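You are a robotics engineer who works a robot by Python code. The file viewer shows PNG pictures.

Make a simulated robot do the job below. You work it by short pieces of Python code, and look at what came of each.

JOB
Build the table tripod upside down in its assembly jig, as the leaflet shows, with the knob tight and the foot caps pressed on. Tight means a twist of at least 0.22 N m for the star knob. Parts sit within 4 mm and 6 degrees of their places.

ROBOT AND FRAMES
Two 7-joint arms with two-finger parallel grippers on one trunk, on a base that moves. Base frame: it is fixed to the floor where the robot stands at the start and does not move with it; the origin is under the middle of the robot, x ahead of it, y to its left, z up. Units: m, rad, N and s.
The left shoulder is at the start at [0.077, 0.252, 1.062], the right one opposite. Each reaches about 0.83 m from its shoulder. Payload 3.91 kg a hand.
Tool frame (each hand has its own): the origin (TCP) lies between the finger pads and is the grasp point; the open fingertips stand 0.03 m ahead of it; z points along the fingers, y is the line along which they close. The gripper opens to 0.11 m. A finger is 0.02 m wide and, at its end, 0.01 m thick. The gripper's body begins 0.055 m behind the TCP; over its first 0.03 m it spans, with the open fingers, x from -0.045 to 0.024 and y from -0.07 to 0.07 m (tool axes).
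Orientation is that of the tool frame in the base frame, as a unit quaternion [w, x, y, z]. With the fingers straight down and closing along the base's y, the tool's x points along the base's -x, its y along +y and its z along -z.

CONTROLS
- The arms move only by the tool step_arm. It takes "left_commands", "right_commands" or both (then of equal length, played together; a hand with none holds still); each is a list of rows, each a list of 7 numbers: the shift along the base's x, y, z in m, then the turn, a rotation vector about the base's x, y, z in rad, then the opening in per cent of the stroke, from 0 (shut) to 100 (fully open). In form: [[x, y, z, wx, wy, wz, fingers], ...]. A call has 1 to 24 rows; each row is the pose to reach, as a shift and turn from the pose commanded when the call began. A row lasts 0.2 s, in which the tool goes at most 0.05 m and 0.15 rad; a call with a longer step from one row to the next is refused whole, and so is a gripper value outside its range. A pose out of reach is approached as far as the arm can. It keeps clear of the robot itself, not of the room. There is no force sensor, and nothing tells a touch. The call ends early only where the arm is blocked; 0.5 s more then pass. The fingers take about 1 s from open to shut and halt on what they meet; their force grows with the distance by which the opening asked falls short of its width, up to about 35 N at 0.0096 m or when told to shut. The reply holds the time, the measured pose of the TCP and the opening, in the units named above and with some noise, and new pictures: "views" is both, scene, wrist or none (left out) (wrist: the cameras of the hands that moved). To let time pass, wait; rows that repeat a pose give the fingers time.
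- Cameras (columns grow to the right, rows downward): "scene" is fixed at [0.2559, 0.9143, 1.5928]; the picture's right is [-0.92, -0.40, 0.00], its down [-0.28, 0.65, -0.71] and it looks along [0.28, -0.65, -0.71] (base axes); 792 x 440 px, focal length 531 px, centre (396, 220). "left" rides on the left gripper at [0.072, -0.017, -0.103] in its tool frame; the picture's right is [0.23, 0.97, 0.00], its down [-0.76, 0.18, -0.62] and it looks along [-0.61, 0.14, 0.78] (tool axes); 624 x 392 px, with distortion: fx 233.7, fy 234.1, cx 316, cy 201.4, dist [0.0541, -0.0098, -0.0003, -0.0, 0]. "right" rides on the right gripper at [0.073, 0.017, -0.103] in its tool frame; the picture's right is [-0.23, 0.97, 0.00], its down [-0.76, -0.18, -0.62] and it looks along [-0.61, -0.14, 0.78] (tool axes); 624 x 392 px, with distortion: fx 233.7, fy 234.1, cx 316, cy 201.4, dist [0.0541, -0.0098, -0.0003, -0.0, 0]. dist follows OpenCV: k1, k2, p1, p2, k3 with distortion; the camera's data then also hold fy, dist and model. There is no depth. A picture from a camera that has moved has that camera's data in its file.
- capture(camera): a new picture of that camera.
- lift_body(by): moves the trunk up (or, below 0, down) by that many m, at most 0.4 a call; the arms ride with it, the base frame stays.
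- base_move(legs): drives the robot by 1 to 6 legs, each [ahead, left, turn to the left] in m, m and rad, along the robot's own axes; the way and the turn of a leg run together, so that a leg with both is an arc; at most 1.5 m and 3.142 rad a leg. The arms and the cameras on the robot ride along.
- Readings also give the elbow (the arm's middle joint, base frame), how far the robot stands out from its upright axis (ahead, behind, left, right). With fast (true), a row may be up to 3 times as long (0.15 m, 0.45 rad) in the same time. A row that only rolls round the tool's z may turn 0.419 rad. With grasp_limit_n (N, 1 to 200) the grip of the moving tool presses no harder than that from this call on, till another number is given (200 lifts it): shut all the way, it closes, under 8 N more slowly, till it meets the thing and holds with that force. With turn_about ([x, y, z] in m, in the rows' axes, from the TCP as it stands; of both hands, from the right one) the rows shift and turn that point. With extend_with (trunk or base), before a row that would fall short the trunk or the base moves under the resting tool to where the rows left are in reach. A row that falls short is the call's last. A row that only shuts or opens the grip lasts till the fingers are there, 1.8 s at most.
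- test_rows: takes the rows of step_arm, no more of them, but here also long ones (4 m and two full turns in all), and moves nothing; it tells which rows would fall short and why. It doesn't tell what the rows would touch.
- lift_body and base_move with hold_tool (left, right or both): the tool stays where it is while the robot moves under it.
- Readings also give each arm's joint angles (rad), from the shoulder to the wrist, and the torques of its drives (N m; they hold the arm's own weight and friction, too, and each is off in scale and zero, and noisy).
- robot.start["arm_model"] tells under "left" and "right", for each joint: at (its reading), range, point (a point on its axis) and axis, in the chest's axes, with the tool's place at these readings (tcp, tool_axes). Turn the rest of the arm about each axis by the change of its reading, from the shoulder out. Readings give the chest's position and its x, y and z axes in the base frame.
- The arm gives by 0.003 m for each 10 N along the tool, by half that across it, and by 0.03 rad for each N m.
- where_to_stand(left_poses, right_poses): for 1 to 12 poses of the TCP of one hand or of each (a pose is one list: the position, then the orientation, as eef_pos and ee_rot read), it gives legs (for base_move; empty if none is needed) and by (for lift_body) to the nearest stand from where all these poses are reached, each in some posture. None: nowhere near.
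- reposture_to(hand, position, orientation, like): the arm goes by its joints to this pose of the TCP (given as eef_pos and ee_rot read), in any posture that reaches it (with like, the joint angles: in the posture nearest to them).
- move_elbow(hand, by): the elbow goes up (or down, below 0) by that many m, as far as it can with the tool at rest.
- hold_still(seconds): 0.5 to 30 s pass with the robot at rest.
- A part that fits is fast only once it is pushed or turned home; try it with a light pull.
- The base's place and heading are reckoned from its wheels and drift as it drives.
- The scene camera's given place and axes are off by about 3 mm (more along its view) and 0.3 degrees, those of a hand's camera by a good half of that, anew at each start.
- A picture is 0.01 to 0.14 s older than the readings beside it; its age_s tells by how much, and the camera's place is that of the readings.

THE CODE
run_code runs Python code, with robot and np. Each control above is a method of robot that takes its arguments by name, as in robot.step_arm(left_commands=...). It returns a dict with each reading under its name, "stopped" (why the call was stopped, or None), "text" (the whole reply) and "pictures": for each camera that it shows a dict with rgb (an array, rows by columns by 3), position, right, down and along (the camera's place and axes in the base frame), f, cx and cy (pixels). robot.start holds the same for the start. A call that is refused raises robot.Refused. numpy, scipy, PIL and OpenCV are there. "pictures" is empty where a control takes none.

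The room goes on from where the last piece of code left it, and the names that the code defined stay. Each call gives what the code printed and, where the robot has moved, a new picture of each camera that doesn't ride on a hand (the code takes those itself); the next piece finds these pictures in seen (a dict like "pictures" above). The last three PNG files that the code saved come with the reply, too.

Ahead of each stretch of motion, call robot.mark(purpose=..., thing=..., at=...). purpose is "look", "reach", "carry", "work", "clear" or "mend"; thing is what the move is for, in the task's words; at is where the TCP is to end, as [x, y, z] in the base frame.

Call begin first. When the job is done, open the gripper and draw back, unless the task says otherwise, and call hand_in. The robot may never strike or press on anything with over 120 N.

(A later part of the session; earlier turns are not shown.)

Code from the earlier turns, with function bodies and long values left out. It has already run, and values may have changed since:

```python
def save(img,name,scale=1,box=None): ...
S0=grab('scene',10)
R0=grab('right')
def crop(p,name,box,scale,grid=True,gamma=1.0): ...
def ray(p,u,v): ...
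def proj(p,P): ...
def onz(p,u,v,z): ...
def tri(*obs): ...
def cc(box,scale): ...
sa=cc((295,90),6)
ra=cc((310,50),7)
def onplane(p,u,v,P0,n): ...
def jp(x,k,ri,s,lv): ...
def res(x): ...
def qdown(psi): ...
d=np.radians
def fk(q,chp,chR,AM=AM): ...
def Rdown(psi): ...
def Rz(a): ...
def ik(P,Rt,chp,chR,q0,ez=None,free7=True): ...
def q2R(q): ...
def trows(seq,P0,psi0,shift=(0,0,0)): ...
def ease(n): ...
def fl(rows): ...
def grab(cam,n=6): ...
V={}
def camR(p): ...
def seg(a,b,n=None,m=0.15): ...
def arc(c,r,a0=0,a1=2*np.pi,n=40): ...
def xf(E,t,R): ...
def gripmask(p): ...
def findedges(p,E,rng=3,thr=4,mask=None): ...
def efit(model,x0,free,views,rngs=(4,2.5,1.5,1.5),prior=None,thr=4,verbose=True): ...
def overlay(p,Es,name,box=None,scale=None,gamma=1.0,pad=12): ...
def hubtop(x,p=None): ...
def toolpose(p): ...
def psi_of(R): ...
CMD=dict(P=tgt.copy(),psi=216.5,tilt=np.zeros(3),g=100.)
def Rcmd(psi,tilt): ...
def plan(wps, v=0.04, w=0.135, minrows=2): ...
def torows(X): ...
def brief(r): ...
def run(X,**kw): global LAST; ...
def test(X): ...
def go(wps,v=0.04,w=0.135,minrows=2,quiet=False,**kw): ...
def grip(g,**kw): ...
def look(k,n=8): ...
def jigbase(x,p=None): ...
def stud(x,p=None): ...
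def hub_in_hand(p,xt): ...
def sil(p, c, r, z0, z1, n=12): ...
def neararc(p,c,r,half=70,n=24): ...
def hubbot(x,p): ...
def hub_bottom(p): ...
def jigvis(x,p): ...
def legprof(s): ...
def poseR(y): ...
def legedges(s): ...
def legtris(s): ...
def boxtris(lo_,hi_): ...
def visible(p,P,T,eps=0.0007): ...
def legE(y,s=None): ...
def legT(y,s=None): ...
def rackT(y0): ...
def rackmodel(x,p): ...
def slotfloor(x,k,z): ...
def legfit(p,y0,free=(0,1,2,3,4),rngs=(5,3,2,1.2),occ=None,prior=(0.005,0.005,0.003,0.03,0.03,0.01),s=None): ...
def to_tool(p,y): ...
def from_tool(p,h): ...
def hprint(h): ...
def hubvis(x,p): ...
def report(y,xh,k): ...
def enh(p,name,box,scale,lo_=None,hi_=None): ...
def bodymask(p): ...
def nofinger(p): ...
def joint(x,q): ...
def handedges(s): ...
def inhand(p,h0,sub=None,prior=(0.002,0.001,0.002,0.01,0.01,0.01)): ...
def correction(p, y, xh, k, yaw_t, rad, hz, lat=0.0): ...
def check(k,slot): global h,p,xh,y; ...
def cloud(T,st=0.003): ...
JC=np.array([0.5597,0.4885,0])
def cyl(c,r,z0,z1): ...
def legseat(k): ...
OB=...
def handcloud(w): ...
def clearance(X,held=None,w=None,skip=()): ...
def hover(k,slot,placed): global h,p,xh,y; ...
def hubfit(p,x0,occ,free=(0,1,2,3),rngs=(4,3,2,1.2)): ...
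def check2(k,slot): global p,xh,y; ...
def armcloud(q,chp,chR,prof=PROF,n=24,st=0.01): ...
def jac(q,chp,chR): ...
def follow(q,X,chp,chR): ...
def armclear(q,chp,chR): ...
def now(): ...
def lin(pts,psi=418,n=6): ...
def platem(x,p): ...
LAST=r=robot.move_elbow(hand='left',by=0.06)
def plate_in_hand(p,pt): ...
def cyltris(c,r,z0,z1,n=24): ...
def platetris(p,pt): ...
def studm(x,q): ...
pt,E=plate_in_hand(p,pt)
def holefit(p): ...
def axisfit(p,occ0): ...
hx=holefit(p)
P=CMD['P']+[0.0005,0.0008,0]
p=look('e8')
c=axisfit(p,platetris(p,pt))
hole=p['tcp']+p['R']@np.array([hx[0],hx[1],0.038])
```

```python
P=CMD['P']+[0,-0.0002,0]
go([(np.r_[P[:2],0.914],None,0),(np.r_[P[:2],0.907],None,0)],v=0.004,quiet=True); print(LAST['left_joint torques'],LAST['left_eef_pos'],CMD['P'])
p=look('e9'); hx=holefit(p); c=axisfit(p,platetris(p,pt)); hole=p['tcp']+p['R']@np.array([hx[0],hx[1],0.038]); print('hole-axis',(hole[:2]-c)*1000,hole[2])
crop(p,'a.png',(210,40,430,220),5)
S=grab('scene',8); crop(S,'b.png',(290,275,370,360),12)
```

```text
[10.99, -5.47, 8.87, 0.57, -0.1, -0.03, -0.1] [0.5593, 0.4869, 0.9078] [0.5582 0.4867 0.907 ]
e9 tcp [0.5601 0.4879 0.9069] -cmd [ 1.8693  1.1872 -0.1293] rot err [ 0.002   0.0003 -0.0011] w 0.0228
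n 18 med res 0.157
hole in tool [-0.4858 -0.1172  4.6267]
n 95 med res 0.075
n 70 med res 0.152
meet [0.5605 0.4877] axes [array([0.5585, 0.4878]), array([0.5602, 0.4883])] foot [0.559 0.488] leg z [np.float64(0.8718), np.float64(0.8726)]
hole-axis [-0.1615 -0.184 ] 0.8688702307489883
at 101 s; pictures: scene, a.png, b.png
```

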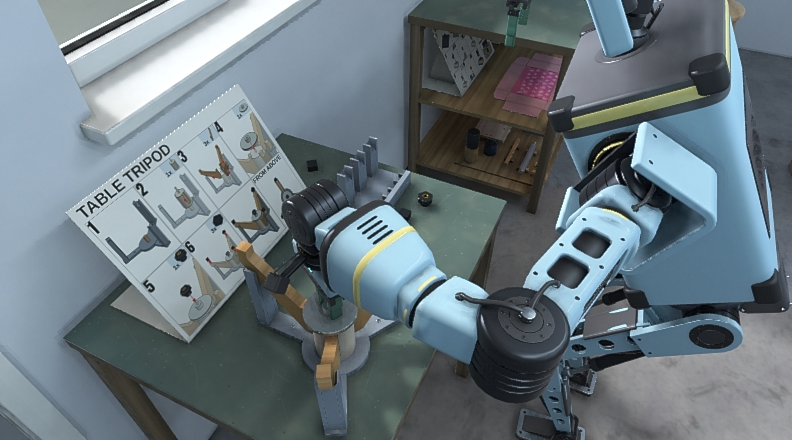

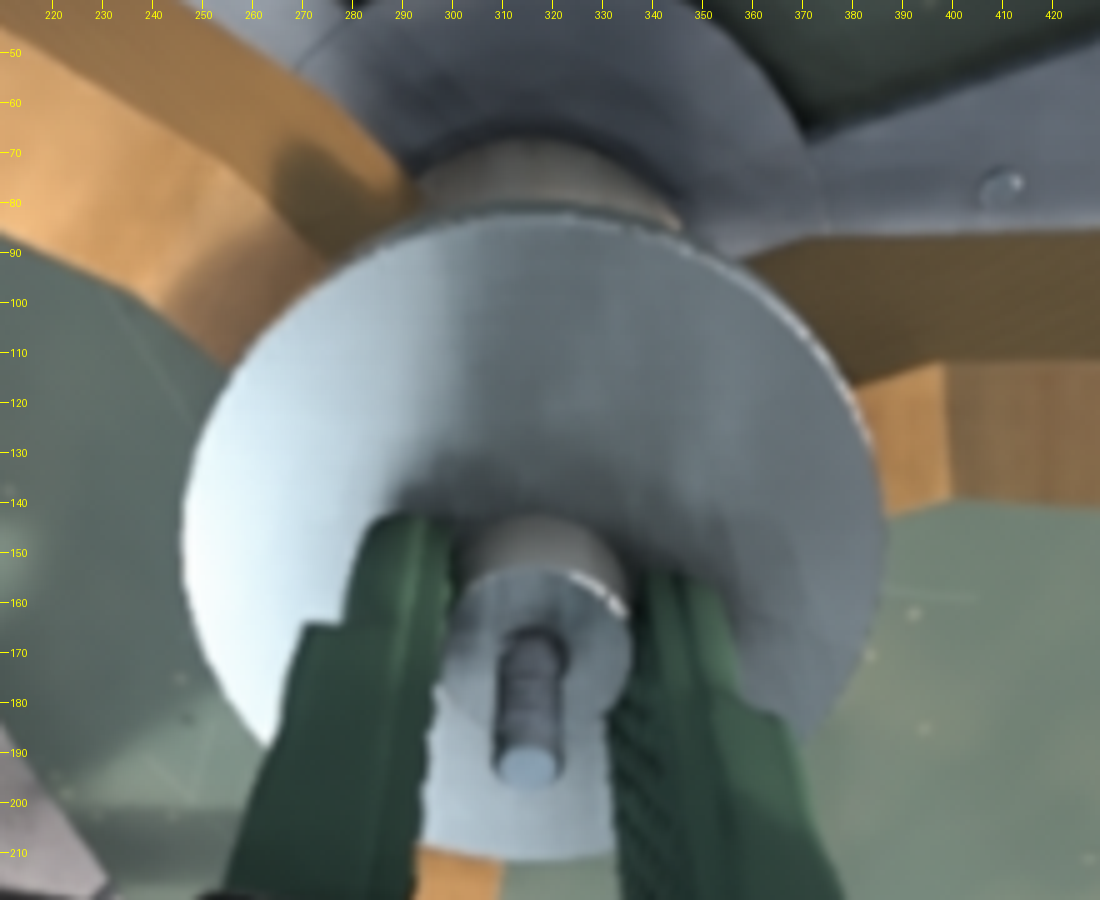

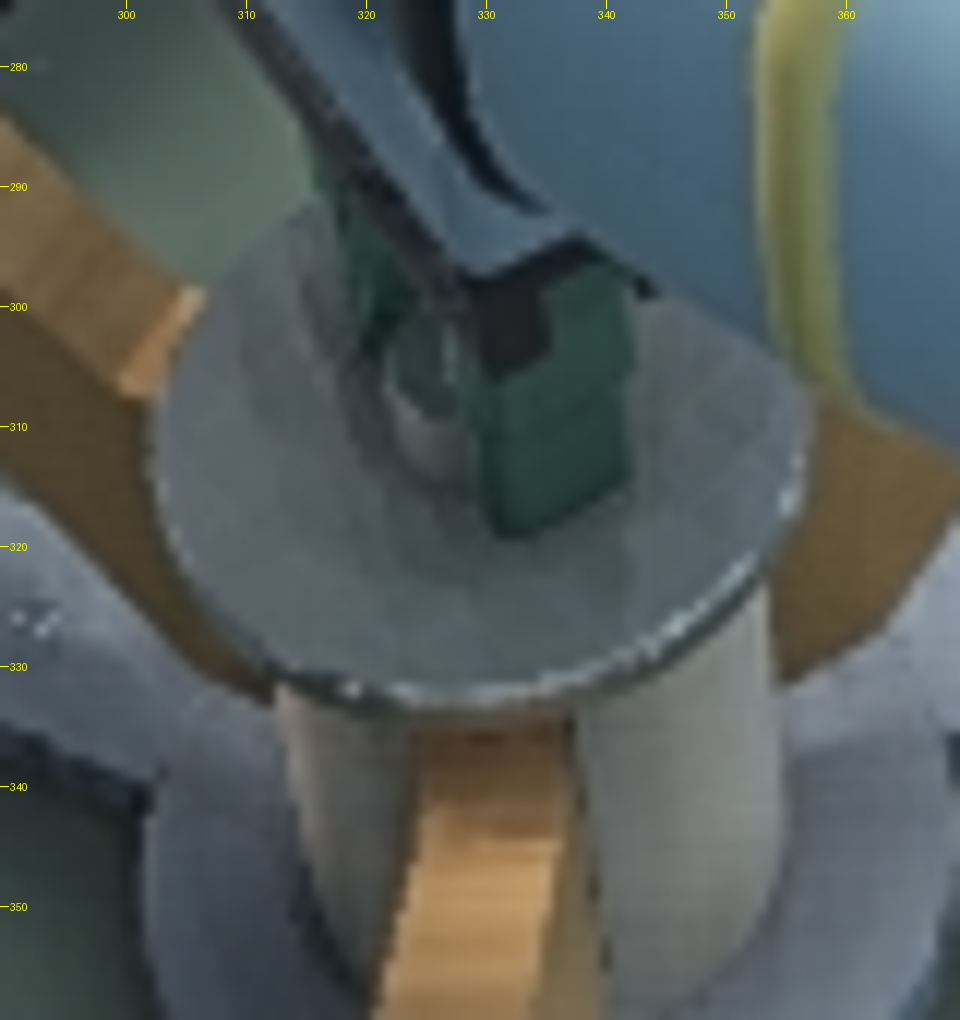

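```python
go([(CMD['P']+[0,0,-0.0028],None,0)],v=0.004,quiet=True); print(LAST['left_joint torques'],LAST['left_eef_pos'],CMD['P'])
p=look('e10'); hx=holefit(p); c=axisfit(p,platetris(p,pt)); hole=p['tcp']+p['R']@np.array([hx[0],hx[1],0.038]); print('hole-axis',(hole[:2]-c)*1000,hole[2])
crop(p,'a.png',(210,40,430,220),5)
```

```text
[8.57, -5.98, 7.11, 0.49, 0.1, -0.08, -0.19] [0.5577, 0.4871, 0.9062] [0.5582 0.4867 0.9042]
e10 tcp [0.5588 0.4875 0.9068] -cmd [0.666  0.8342 2.5976] rot err [ 0.0001  0.0001 -0.0028] w 0.0228
n 15 med res 0.087
hole in tool [-0.2963  0.0297  4.4628]
n 33 med res 0.254
n 73 med res 0.161
meet [0.5598 0.4847] axes [array([0.5546, 0.4847]), array([0.5585, 0.4871])] foot [0.5576 0.4873] leg z [np.float64(0.8727), np.float64(0.871)]
hole-axis [0.4573 1.415 ] 0.8687976353175312
at 101 s; pictures: scene, a.png
```

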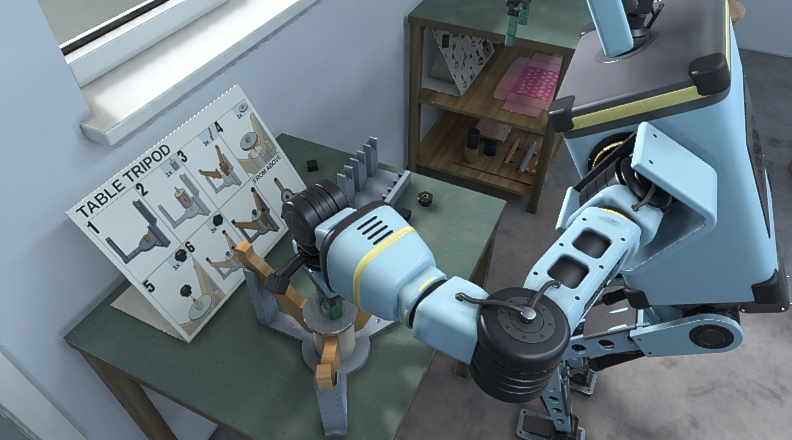

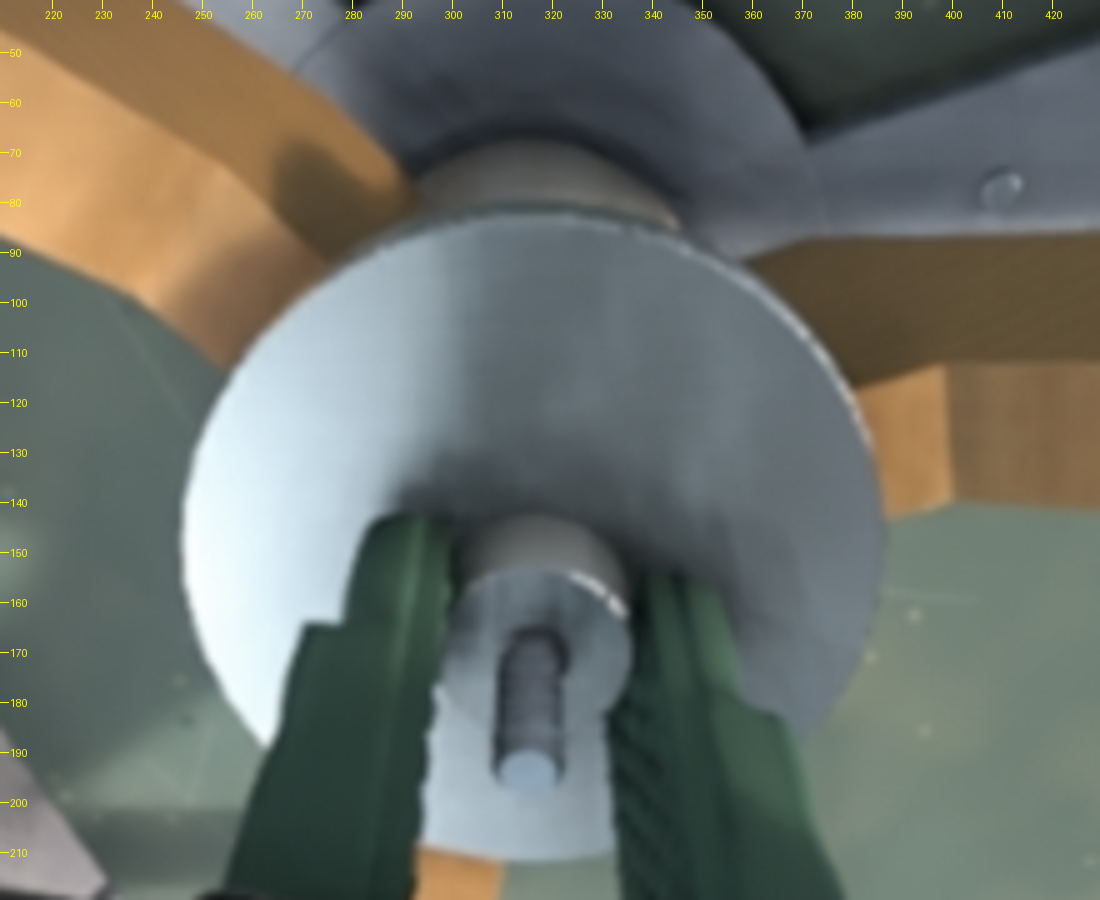

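```python
robot.mark(purpose='clear',thing='clamp plate',at=[0.565,0.47,0.96])
run(np.array([np.r_[CMD['P']+[0,0,0.002],418,36,0,0,0],np.r_[CMD['P']+[0,0,0.002],418,36,0,0,0]])); print(LAST['left_gripper_width'])
OB['plate']=cyl(JC,0.045,0.865,0.874)
robot.mark(purpose='reach',thing='star knob',at=[0.552,0.073,0.795])
W=[(np.r_[CMD['P'][:2],0.945],418,42),([0.59,0.42,0.975],418,48),([0.585,0.22,0.95],420,52),([0.552,0.075,0.875],425,52)]
X=plan(W); clearance(X,None,0.055); Q=follow(now()[0],X,*now()[1:]); print([armclear(q_,*now()[1:])[1] for q_ in Q])
go(W); print(armclear(*now()))
p=look('f0'); crop(p,'a.png',(270,70,360,160),11,gamma=0.6)
S=grab('scene',8); crop(S,'b.png',(225,220,445,420),5)
```

```text
0.04
14 rows
   ('hand', 'stud') [(0, 23), (1, 22)]
   ('hand', 'leg0') [(0, 25)]
   ('hand', 'leg1') [(0, 25)]
   ('hand', 'plate') [(0, 23)]
[114, 140, 161, 155, 147, 140, 136, 136, 139, 141, 142, 132, 122, 118]
   time_s: 105.0
   left_eef_pos: [0.5512, 0.0739, 0.8753]
   left_ee_rot: [0.0, 0.844, 0.537, 0.002]
   left_gripper_width: 0.057
   left_joint angles: [2.419, 0.435, -1.878, 1.937, -1.393, 1.314, 2.574]
   left_joint torques: [16.58, 0.73, 8.05, -0.06, -0.1, 0.04, -0.17]
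   left_elbow: [0.4828, 0.3665, 1.14]
   left joints allow a turn about the tool's z of: [5.585, -0.873]
   chest position: [0.1622, 0.0012, 1.0708]
('leg2', 116, array([0.484, 0.367, 1.139]))
f0 tcp [0.5517 0.0752 0.8753] -cmd [-0.283   0.1952  0.2926] rot err [ 0.0028 -0.0005 -0.0006] w 0.057
at 105 s; pictures: scene, a.png, b.png
```

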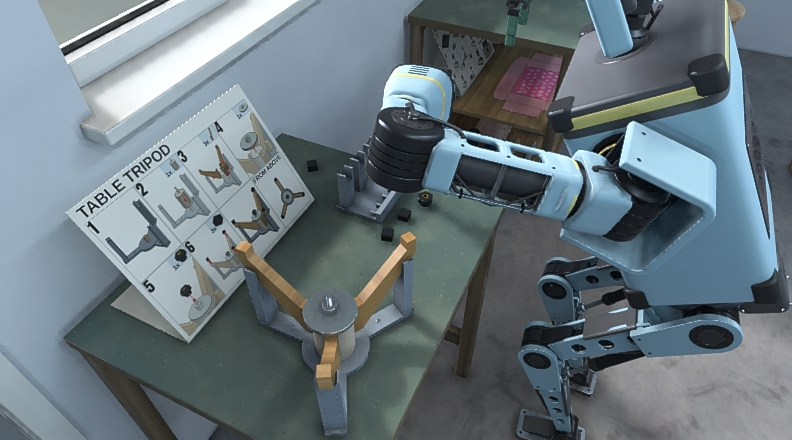

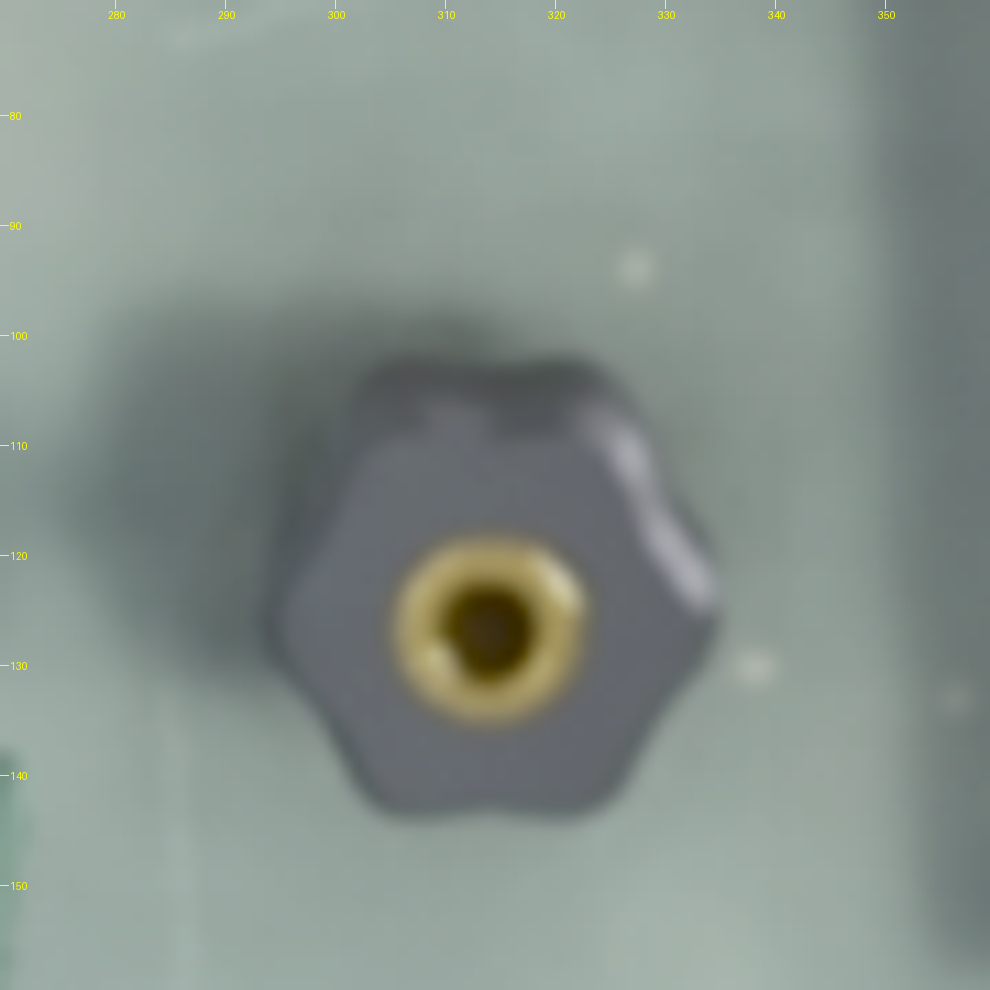

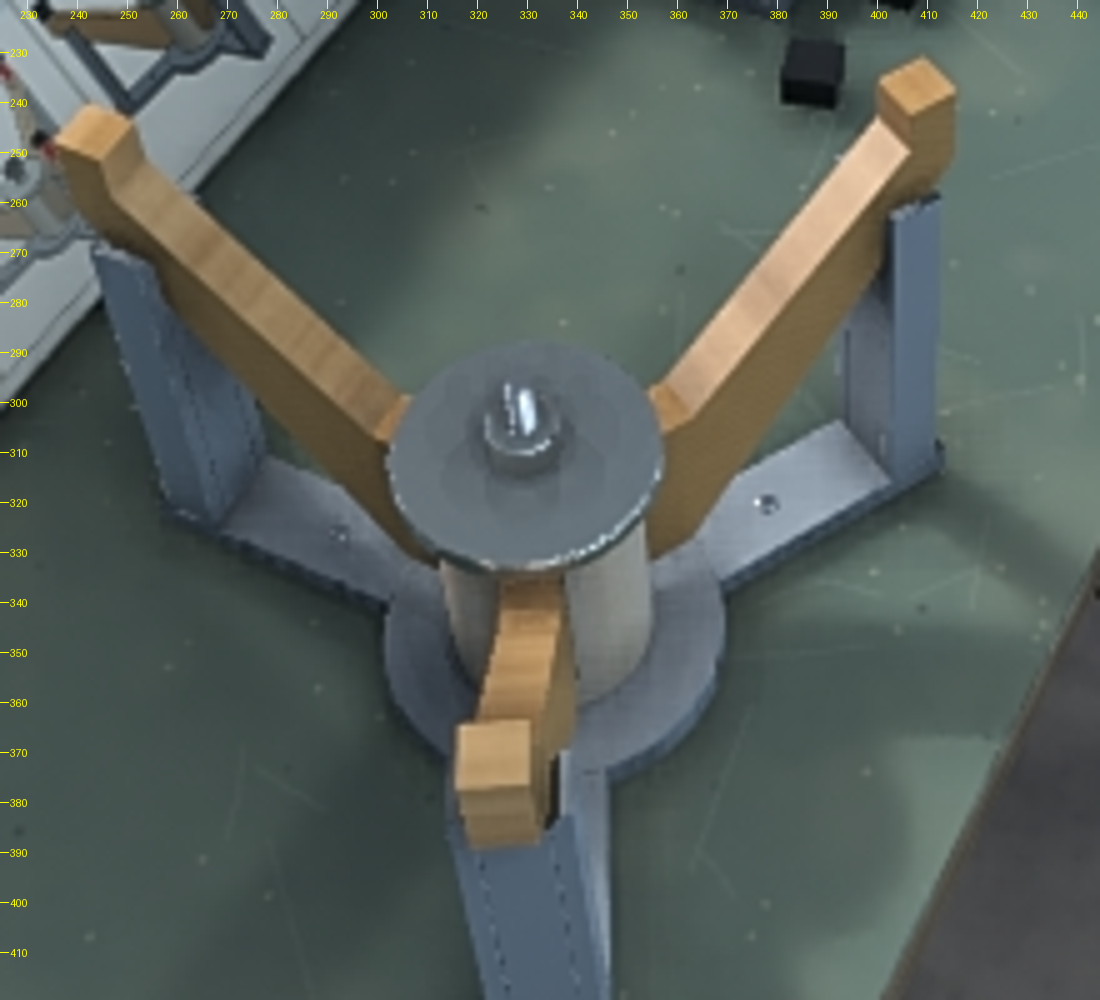

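```python
K=cc((270,70),11)
kc=onz(p,*K(489,630),0.7805); print('centre',kc)
for xy in [(720,615),(608,815),(385,815),(265,625),(490,808)]:
    P=onz(p,*K(*xy),0.779); dd=P[:2]-kc[:2]; print(xy,np.linalg.norm(dd).round(4),np.degrees(np.arctan2(dd[1],dd[0])).round(1))
def star(x,a0=0,a1=2*np.pi,n=72):
    cx,cy,z,yaw,r0,amp=x[:6]; a=np.linspace(a0,a1,n); f=lambda a:np.stack([cx+(r0+amp*np.cos(6*(a-yaw)))*np.cos(a),cy+(r0+amp*np.cos(6*(a-yaw)))*np.sin(a),z+0*a],1)
    P=f(a);T=f(a+1e-4)-P; return np.hstack([P,T/np.linalg.norm(T,axis=1)[:,None]])
def knobm(x,q):
    v=q['position'][:2]-x[:2]; a=np.arctan2(v[1],v[0]); return np.vstack([star(np.r_[x[:2],x[2]-0.0015,x[3:6]],a+d(85),a+d(275),50),arc(x[:3],x[6],n=20),arc(x[:3],x[7],n=16)])
P=onz(p,*K(720,615),0.779); yaw0=np.arctan2(P[1]-kc[1],P[0]-kc[0])
xk=efit(knobm,[*kc,yaw0,0.0165,0.0013,0.0072,0.0038],[0,1,3,4,5,6,7],[p],rngs=(2,1.5,1.2)); print(xk,np.degrees(xk[3])%60)
overlay(p,knobm(xk,p),'a.png',gamma=0.6)
print(tri((p,*K(489,630)),(S0,*sa(782,635)),(R0,*ra(425,712))))
crop(V['a2'],'b.png',(215,160,265,210),16,gamma=0.5)
```

```text
centre [0.5494 0.0737 0.7805]
(720, 615) 0.0181 -10.1
(608, 815) 0.0187 -70.7
(385, 815) 0.0182 -130.5
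(265, 625) 0.0176 168.7
(490, 808) 0.0154 -102.1
n 86 med res 0.072
[ 0.5493  0.0736  0.7805 -0.2046  0.017   0.0011  0.007   0.0039] 48.27875981721862
(array([0.5506, 0.0736, 0.7809]), [array([ 1.4, -0. ]), array([0.7, 0.2]), array([0.3, 0.2])])
at 105 s; pictures: a.png, b.png
```

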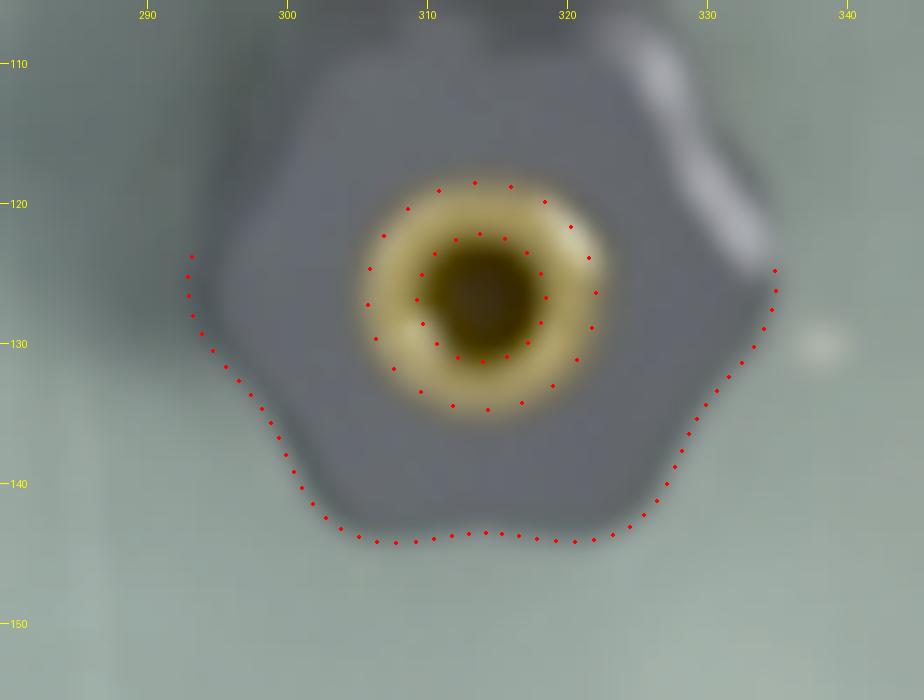

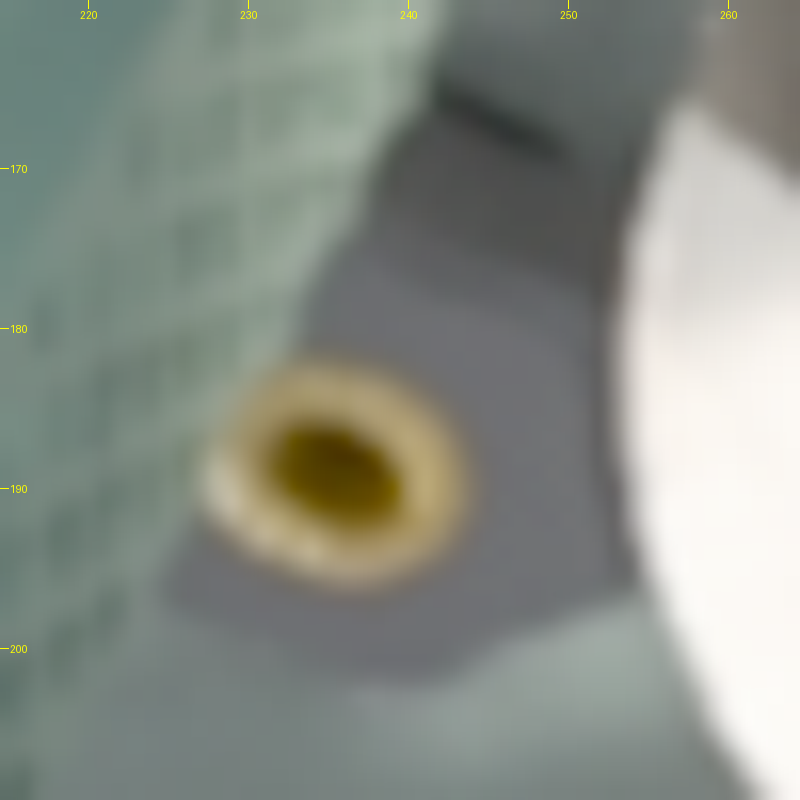

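```python
go([([0.5503,0.0732,0.83],409,48),([0.5501,0.0731,0.7945],408.3,44)],v=0.022,w=0.1); print(armclear(*now()))
p=look('f1'); xk=efit(knobm,xk,[0,1,2,3],[p],rngs=(4,3,2,1.2)); print(xk,np.degrees(xk[3])%60,'tool',p['R'].T@(xk[:3]-p['tcp']))
overlay(p,knobm(xk,p),'a.png',gamma=0.6,pad=40)
```

```text
time_s: 106.6
   left_eef_pos: [0.5506, 0.0724, 0.7927]
   left_ee_rot: [-0.002, 0.912, 0.41, 0.0]
   left_gripper_width: 0.0486
   left_joint angles: [2.262, 0.407, -1.951, 1.906, -1.567, 1.225, 2.325]
   left_joint torques: [17.4, 0.07, 7.58, 1.16, -0.04, 0.12, -0.11]
   left_elbow: [0.4964, 0.3597, 1.0876]
   left joints allow a turn about the tool's z of: [5.236, -0.698]
   chest position: [0.1622, 0.0011, 1.0708]
('leg2', 66, array([0.495, 0.359, 1.089]))
f1 tcp [0.5533 0.0734 0.7934] -cmd [ 3.1733  0.2668 -1.1453] rot err [0.0029 0.0013 0.005 ] w 0.0486
n 84 med res 0.204
[ 0.5506  0.0729  0.7807 -0.2183  0.017   0.0011  0.007   0.0039] 47.491077254709396 tool [-0.0021 -0.0017  0.0126]
at 107 s; pictures: scene, a.png
```

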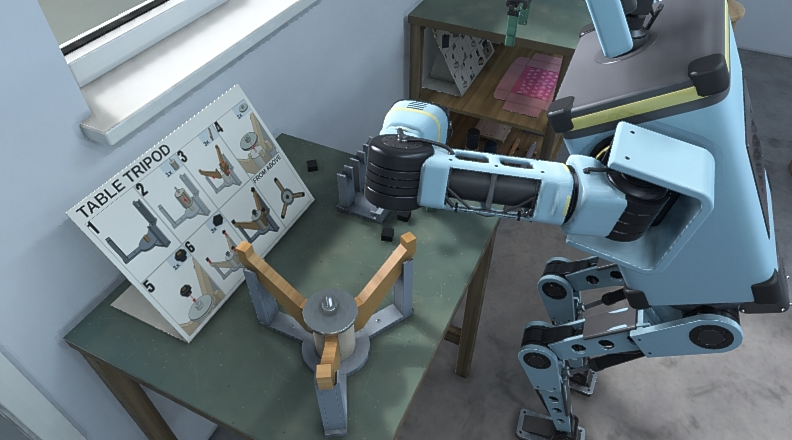

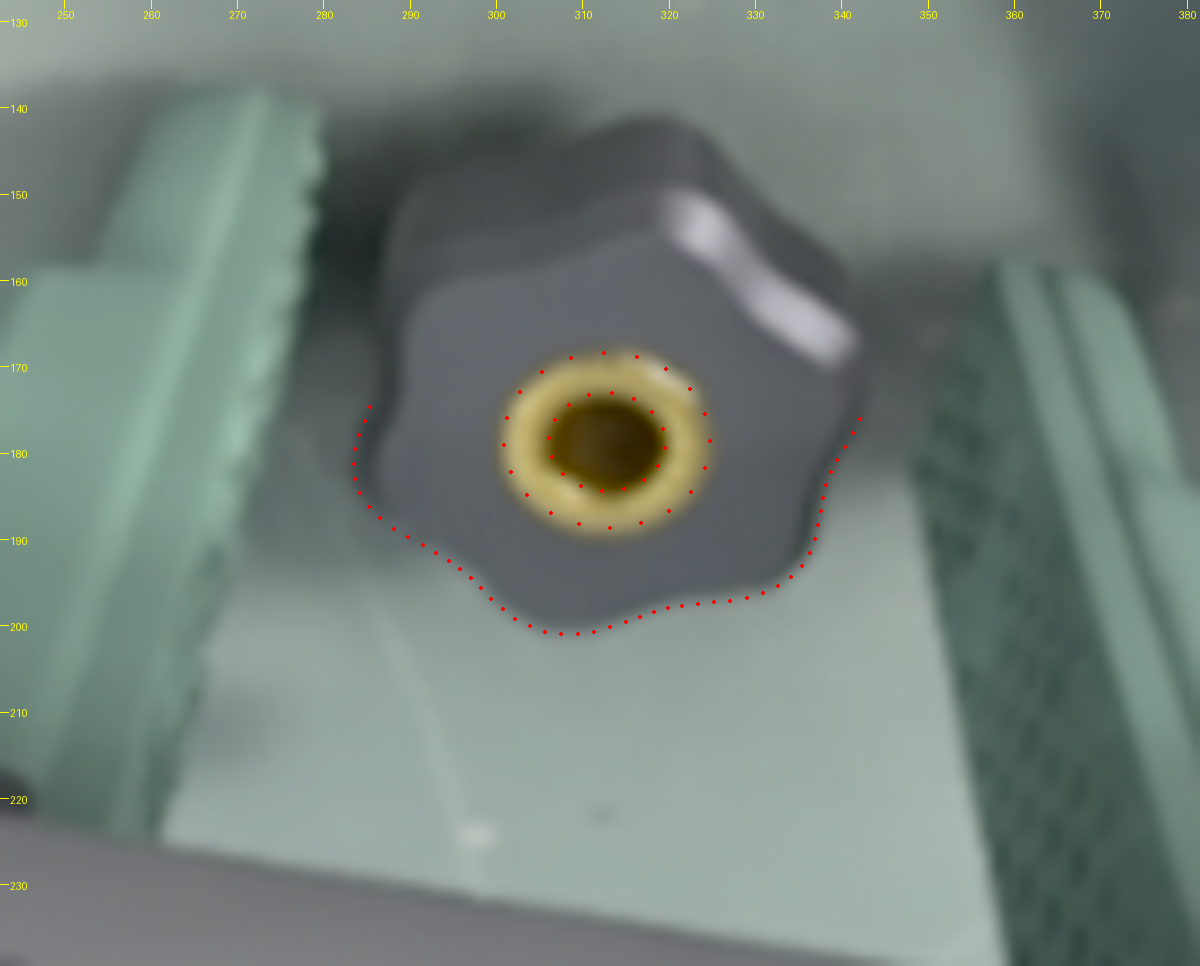

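```python
P=CMD['P']+[-0.0028,-0.0005,0.0006]
run(np.array([np.r_[P,408.0,40,0,0,0],np.r_[P,408.0,38,0,0,0]]))
p=look('f2'); xk=efit(knobm,xk,[0,1,2,3],[p],rngs=(4,3,2,1.2)); kt=p['R'].T@(xk[:3]-p['tcp']); print(np.degrees(xk[3])%60,'tool',kt)
if abs(kt[0])<0.0009:
    grip(0); p=look('f3')
    def knob_in_hand(p,kt):
        m=lambda x,q:xf(np.vstack([arc([0,0,0],0.007,n=24),arc([0,0,0],0.0039,n=16)]),q['tcp']+q['R']@x,q['R'])
        x=efit(m,kt,[0,1],[nofinger(p)],rngs=(3,2,1.2)); print('knob in tool',x*1000); return x,m(x,p)
    kt,E=knob_in_hand(p,kt); overlay(p,E,'a.png',gamma=0.6,pad=40)
```

```text
f2 tcp [0.5499 0.0732 0.7946] -cmd [ 2.566   0.6302 -0.4674] rot err [ 0.004  -0.0003  0.003 ] w 0.042
n 74 med res 0.183
48.42582231512108 tool [-0.0002  0.0001  0.0144]
width 0.0349
f3 tcp [0.5497 0.0731 0.7945] -cmd [ 2.4271  0.5379 -0.5589] rot err [ 0.004  -0.0001  0.0027] w 0.0349
n 40 med res 0.258
knob in tool [-0.3102  0.2402 14.3534]
at 108 s; pictures: scene, a.png
```

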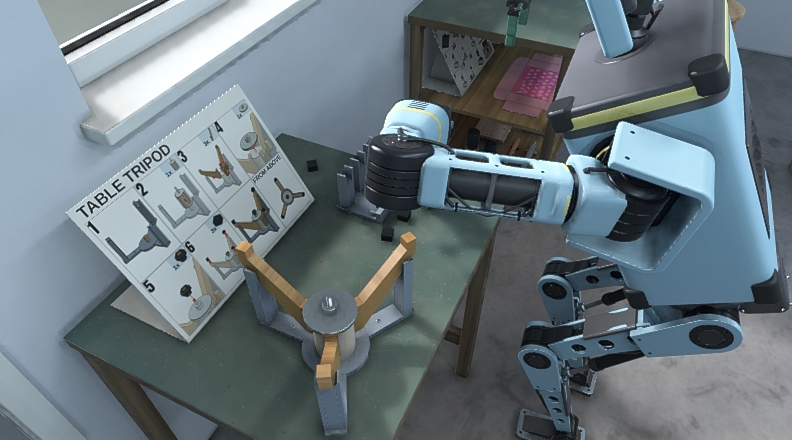

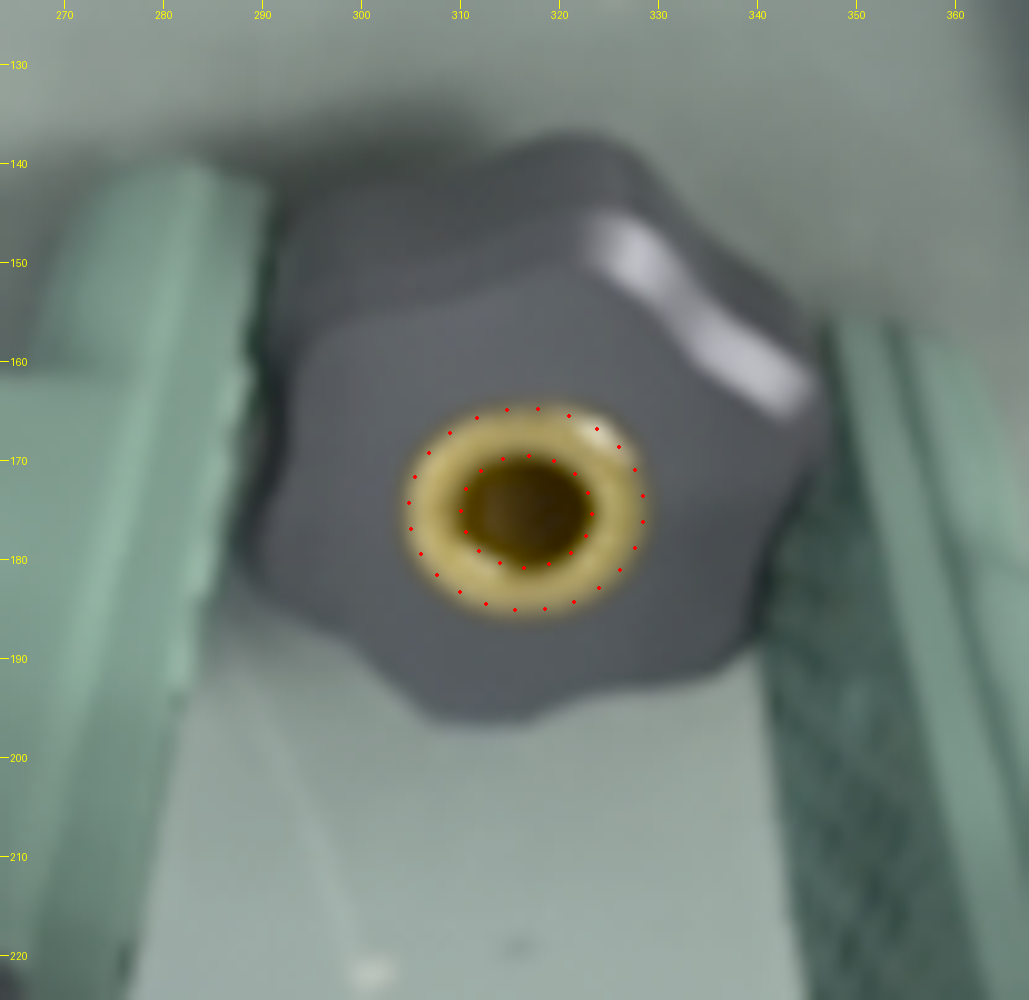

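```python
robot.mark(purpose='carry',thing='star knob onto the stud',at=[0.559,0.488,0.945])
held=cyl([0,0],0.018,0.014,0.038)
W=[([0.549,0.078,0.85],409,0),([0.585,0.22,0.945],432,0),([0.592,0.40,0.975],478,0),([0.567,0.475,0.97],497,0),([0.5585,0.4875,0.958],500,0)]
X=plan(W); clearance(X,held,0.035); Q=follow(now()[0],X,*now()[1:]); print([armclear(q_,*now()[1:])[1] for q_ in Q],Q[-1])
go(W)
p=look('f4'); kt,E=knob_in_hand(p,kt)
def plate_on_hub(p,x0=[0.5595,0.488,0.8738]):
    c=p['tcp']+p['R']@kt; occ=cyltris(c,0.019,c[2]-0.014,c[2]); x=np.array(x0)
    full=lambda x:np.vstack([arc([x[0],x[1],x[2]-0.0005],0.0447,n=90),arc([x[0],x[1],x[2]+0.014],0.012,n=30),neararc(p,x,0.012,70,14)])
    E=full(x); sel=visible(p,E[:,:3],occ); v=p['position'][:2]-x[:2]; v/=np.linalg.norm(v); sel[:90]&=((E[:90,:2]-x[:2])@v<0.025)
    x=efit(lambda x,q:full(x)[sel],x,[0,1,2],[p],rngs=(4,3,2,1.2),prior=[0.004,0.004,0.002]); return x,full(x)[sel]
xp,Ep=plate_on_hub(p); kb=p['tcp']+p['R']@(kt+[0,0,0.0235]); print('plate',xp,'knob bottom - plate',(kb-xp)*1000)
overlay(p,[E,Ep],'a.png',pad=20)
```

```text
16 rows
   ('held', 'stud') [(14, 22), (15, 10)]
   ('hand', 'stud') [(15, 22)]
[79, 100, 116, 129, 135, 135, 135, 135, 137, 142, 147, 153, 159, 163, 148, 136] [ 2.7204  1.3668 -1.984   1.7612 -1.429   1.7069  2.8256]
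   time_s: 111.7
   left_eef_pos: [0.5574, 0.4878, 0.9575]
   left_ee_rot: [0.0, 0.342, 0.94, 0.001]
   left_gripper_width: 0.0349
   left_joint angles: [2.693, 1.372, -1.96, 1.761, -1.44, 1.71, 2.82]
   left_joint torques: [10.68, -7.75, 8.17, 0.47, -0.01, 0.19, -0.16]
   left_elbow: [0.2634, 0.5743, 1.103]
   left joints allow a turn about the tool's z of: [5.76, -0.175]
   chest position: [0.1623, -0.0012, 1.0725]
f4 tcp [0.5579 0.4888 0.9581] -cmd [-0.6225  1.3011  0.0793] rot err [0.0028 0.0004 0.0015] w 0.0349
n 40 med res 0.333
knob in tool [-0.3905  0.3237 14.3534]
n 50 med res 0.168
plate [0.5611 0.4876 0.8734] knob bottom - plate [-2.6954  1.2612 46.8135]
at 112 s; pictures: scene, a.png
```

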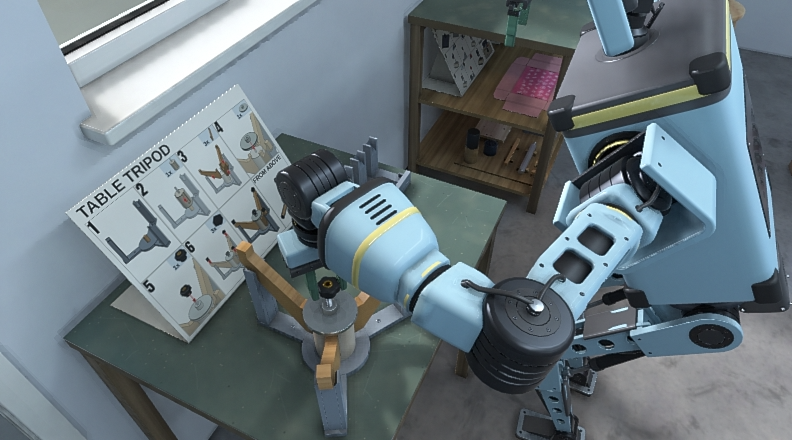

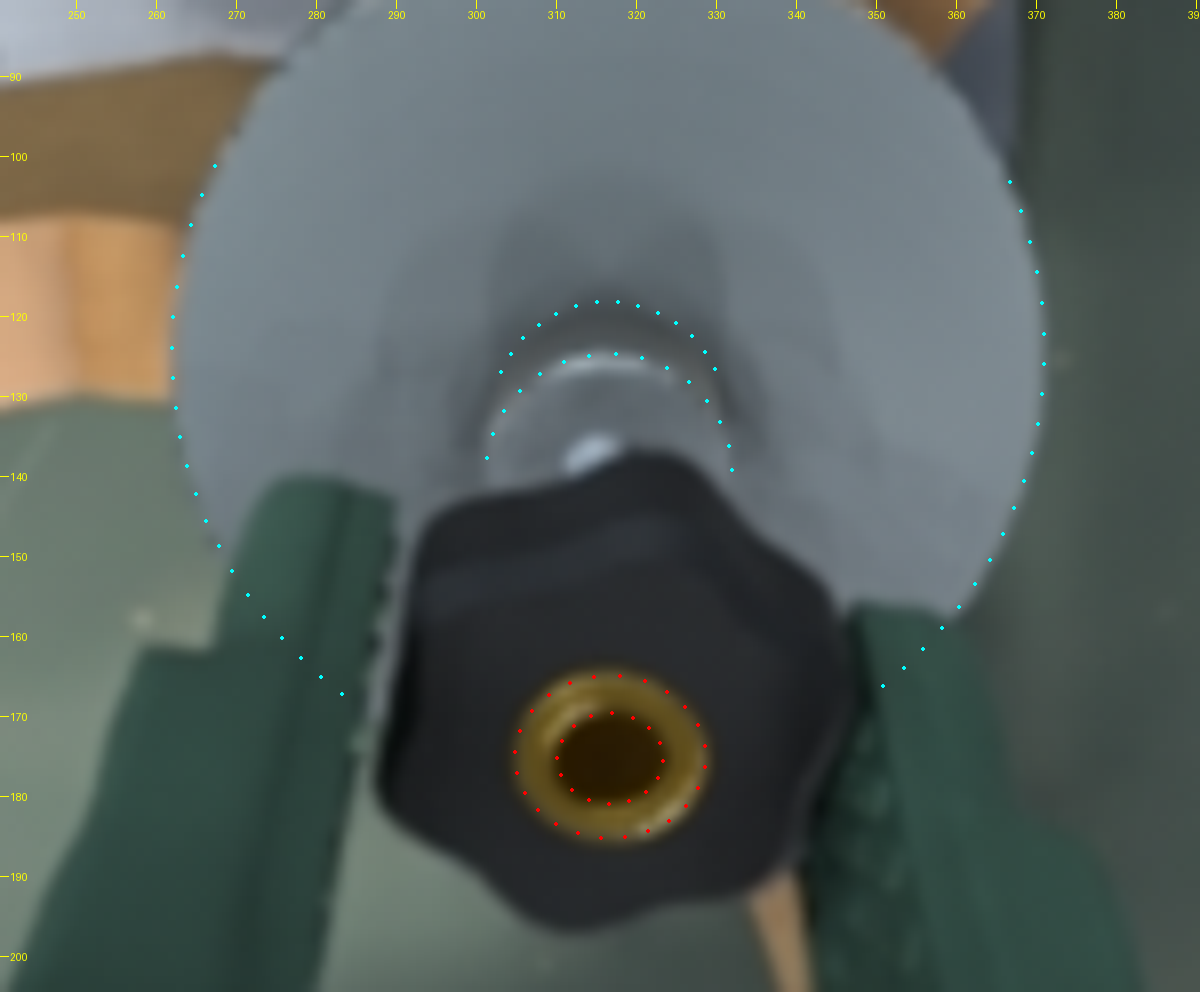

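```python
go([(CMD['P']+[0.0028,-0.0009,-0.0075],None,0)],v=0.005,quiet=True)
def kcheck(k):
    global p,kt,xp
    p=look(k); kt,E=knob_in_hand(p,kt); xp,Ep=plate_on_hub(p); kb=p['tcp']+p['R']@(kt+[0,0,0.0235]); print('plate',xp,'knob bottom - plate',(kb-xp)*1000,'tool',p['R'].T@(kb-xp)*1000)
    overlay(p,[E,Ep],'a.png',pad=20)
kcheck('f5')
S=grab('scene',10); xpS=efit(lambda x,q:arc(x,0.0447,d(20),d(215),40),[0.5585,0.4905,0.8735],[0,1],[S],rngs=(2,1.5,1.2)); print(xpS)
kz=p['tcp'][2]-kt[2]
xkS=efit(lambda x,q:arc(x,0.007,n=20),[0.5585,0.4905,kz],[0,1],[S],rngs=(1.5,1.2)); print(xkS,(xkS-xpS)*1000)
overlay(S,[arc(xpS,0.0447),arc(xkS,0.007,n=20)],'b.png',box=(298,270,362,340))
```

```text
f5 tcp [0.5613 0.4879 0.9508] -cmd [-0.0101  1.2675  0.3343] rot err [ 0.0038  0.0006 -0.0005] w 0.0349
n 40 med res 0.3
knob in tool [-0.373   0.327  14.3534]
n 53 med res 0.266
plate [0.5611 0.4882 0.8733] knob bottom - plate [ 0.6535 -0.153  39.7215] tool [ -0.4828   0.4032 -39.7222]
n 40 med res 0.185
[0.559  0.4906 0.8735]
n 20 med res 0.144
[0.5604 0.489  0.9365] [ 1.4102 -1.5845 62.981 ]
at 113 s; pictures: scene, a.png, b.png
```

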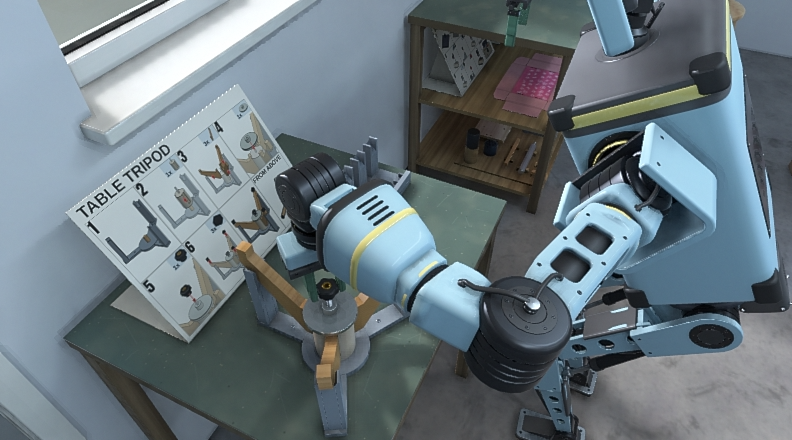

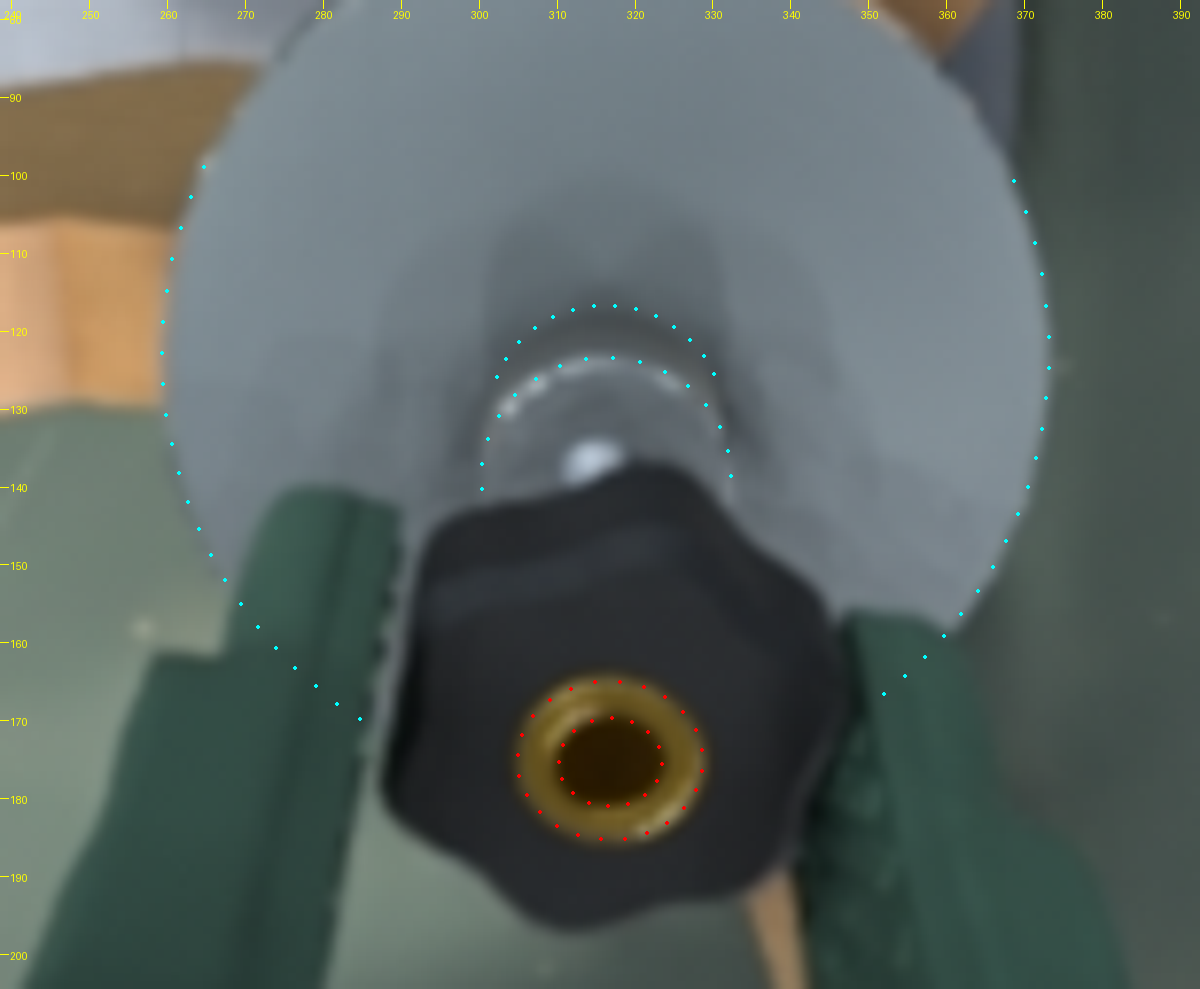

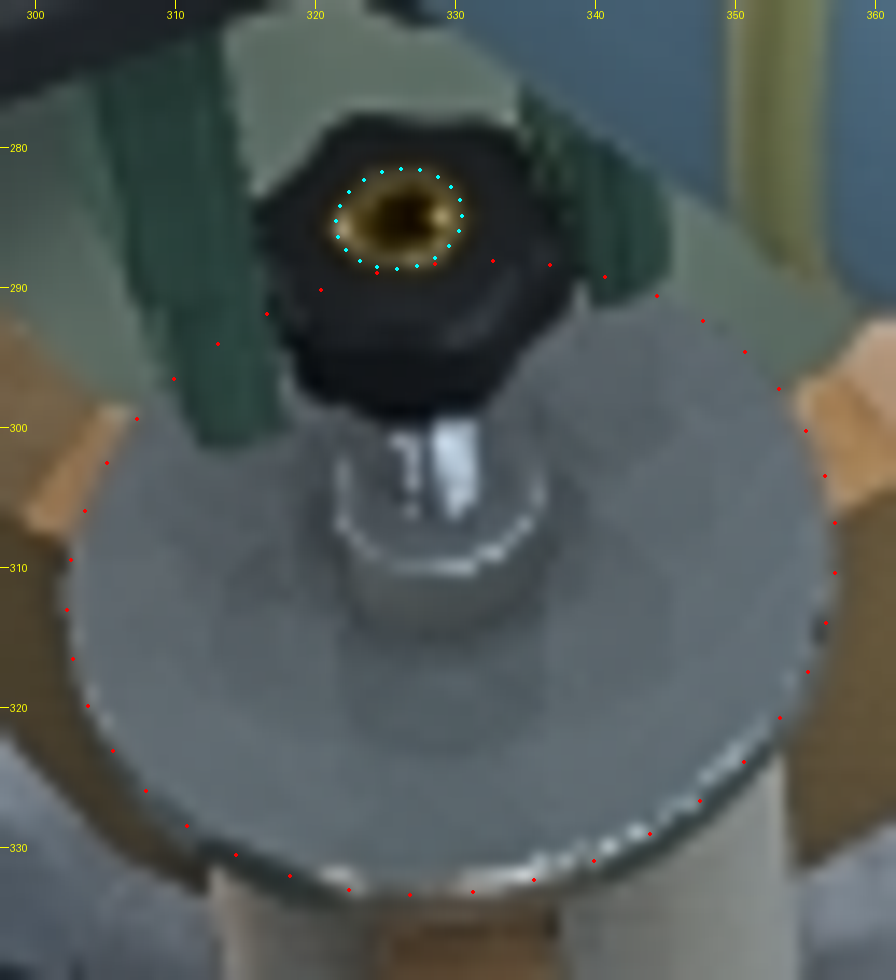

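```python
P=CMD['P']+[-0.0007,0.0003,0]
def rowsz(P,zs,g=0): return np.array([np.r_[P[:2],z,CMD['psi'],g,0,0,0] for z in zs])
run(rowsz(P,[0.949,0.947,0.9445])); print(LAST['left_joint torques'],LAST['left_eef_pos'],CMD['P'])
kcheck('f6')
```

```text
[10.93, -6.23, 8.49, 0.69, -0.04, 0.04, -0.13] [0.5607, 0.4865, 0.9433] [0.5606 0.4869 0.9445]
f6 tcp [0.5609 0.4876 0.9443] -cmd [ 0.2853  0.6742 -0.2338] rot err [ 0.0029  0.0021 -0.0021] w 0.0349
n 40 med res 0.312
knob in tool [-0.3682  0.3222 14.3534]
n 47 med res 0.257
plate [0.5607 0.4877 0.8732] knob bottom - plate [ 0.6156  0.0165 33.2022] tool [ -0.3441   0.4396 -33.2032]
at 114 s; pictures: scene, a.png
```

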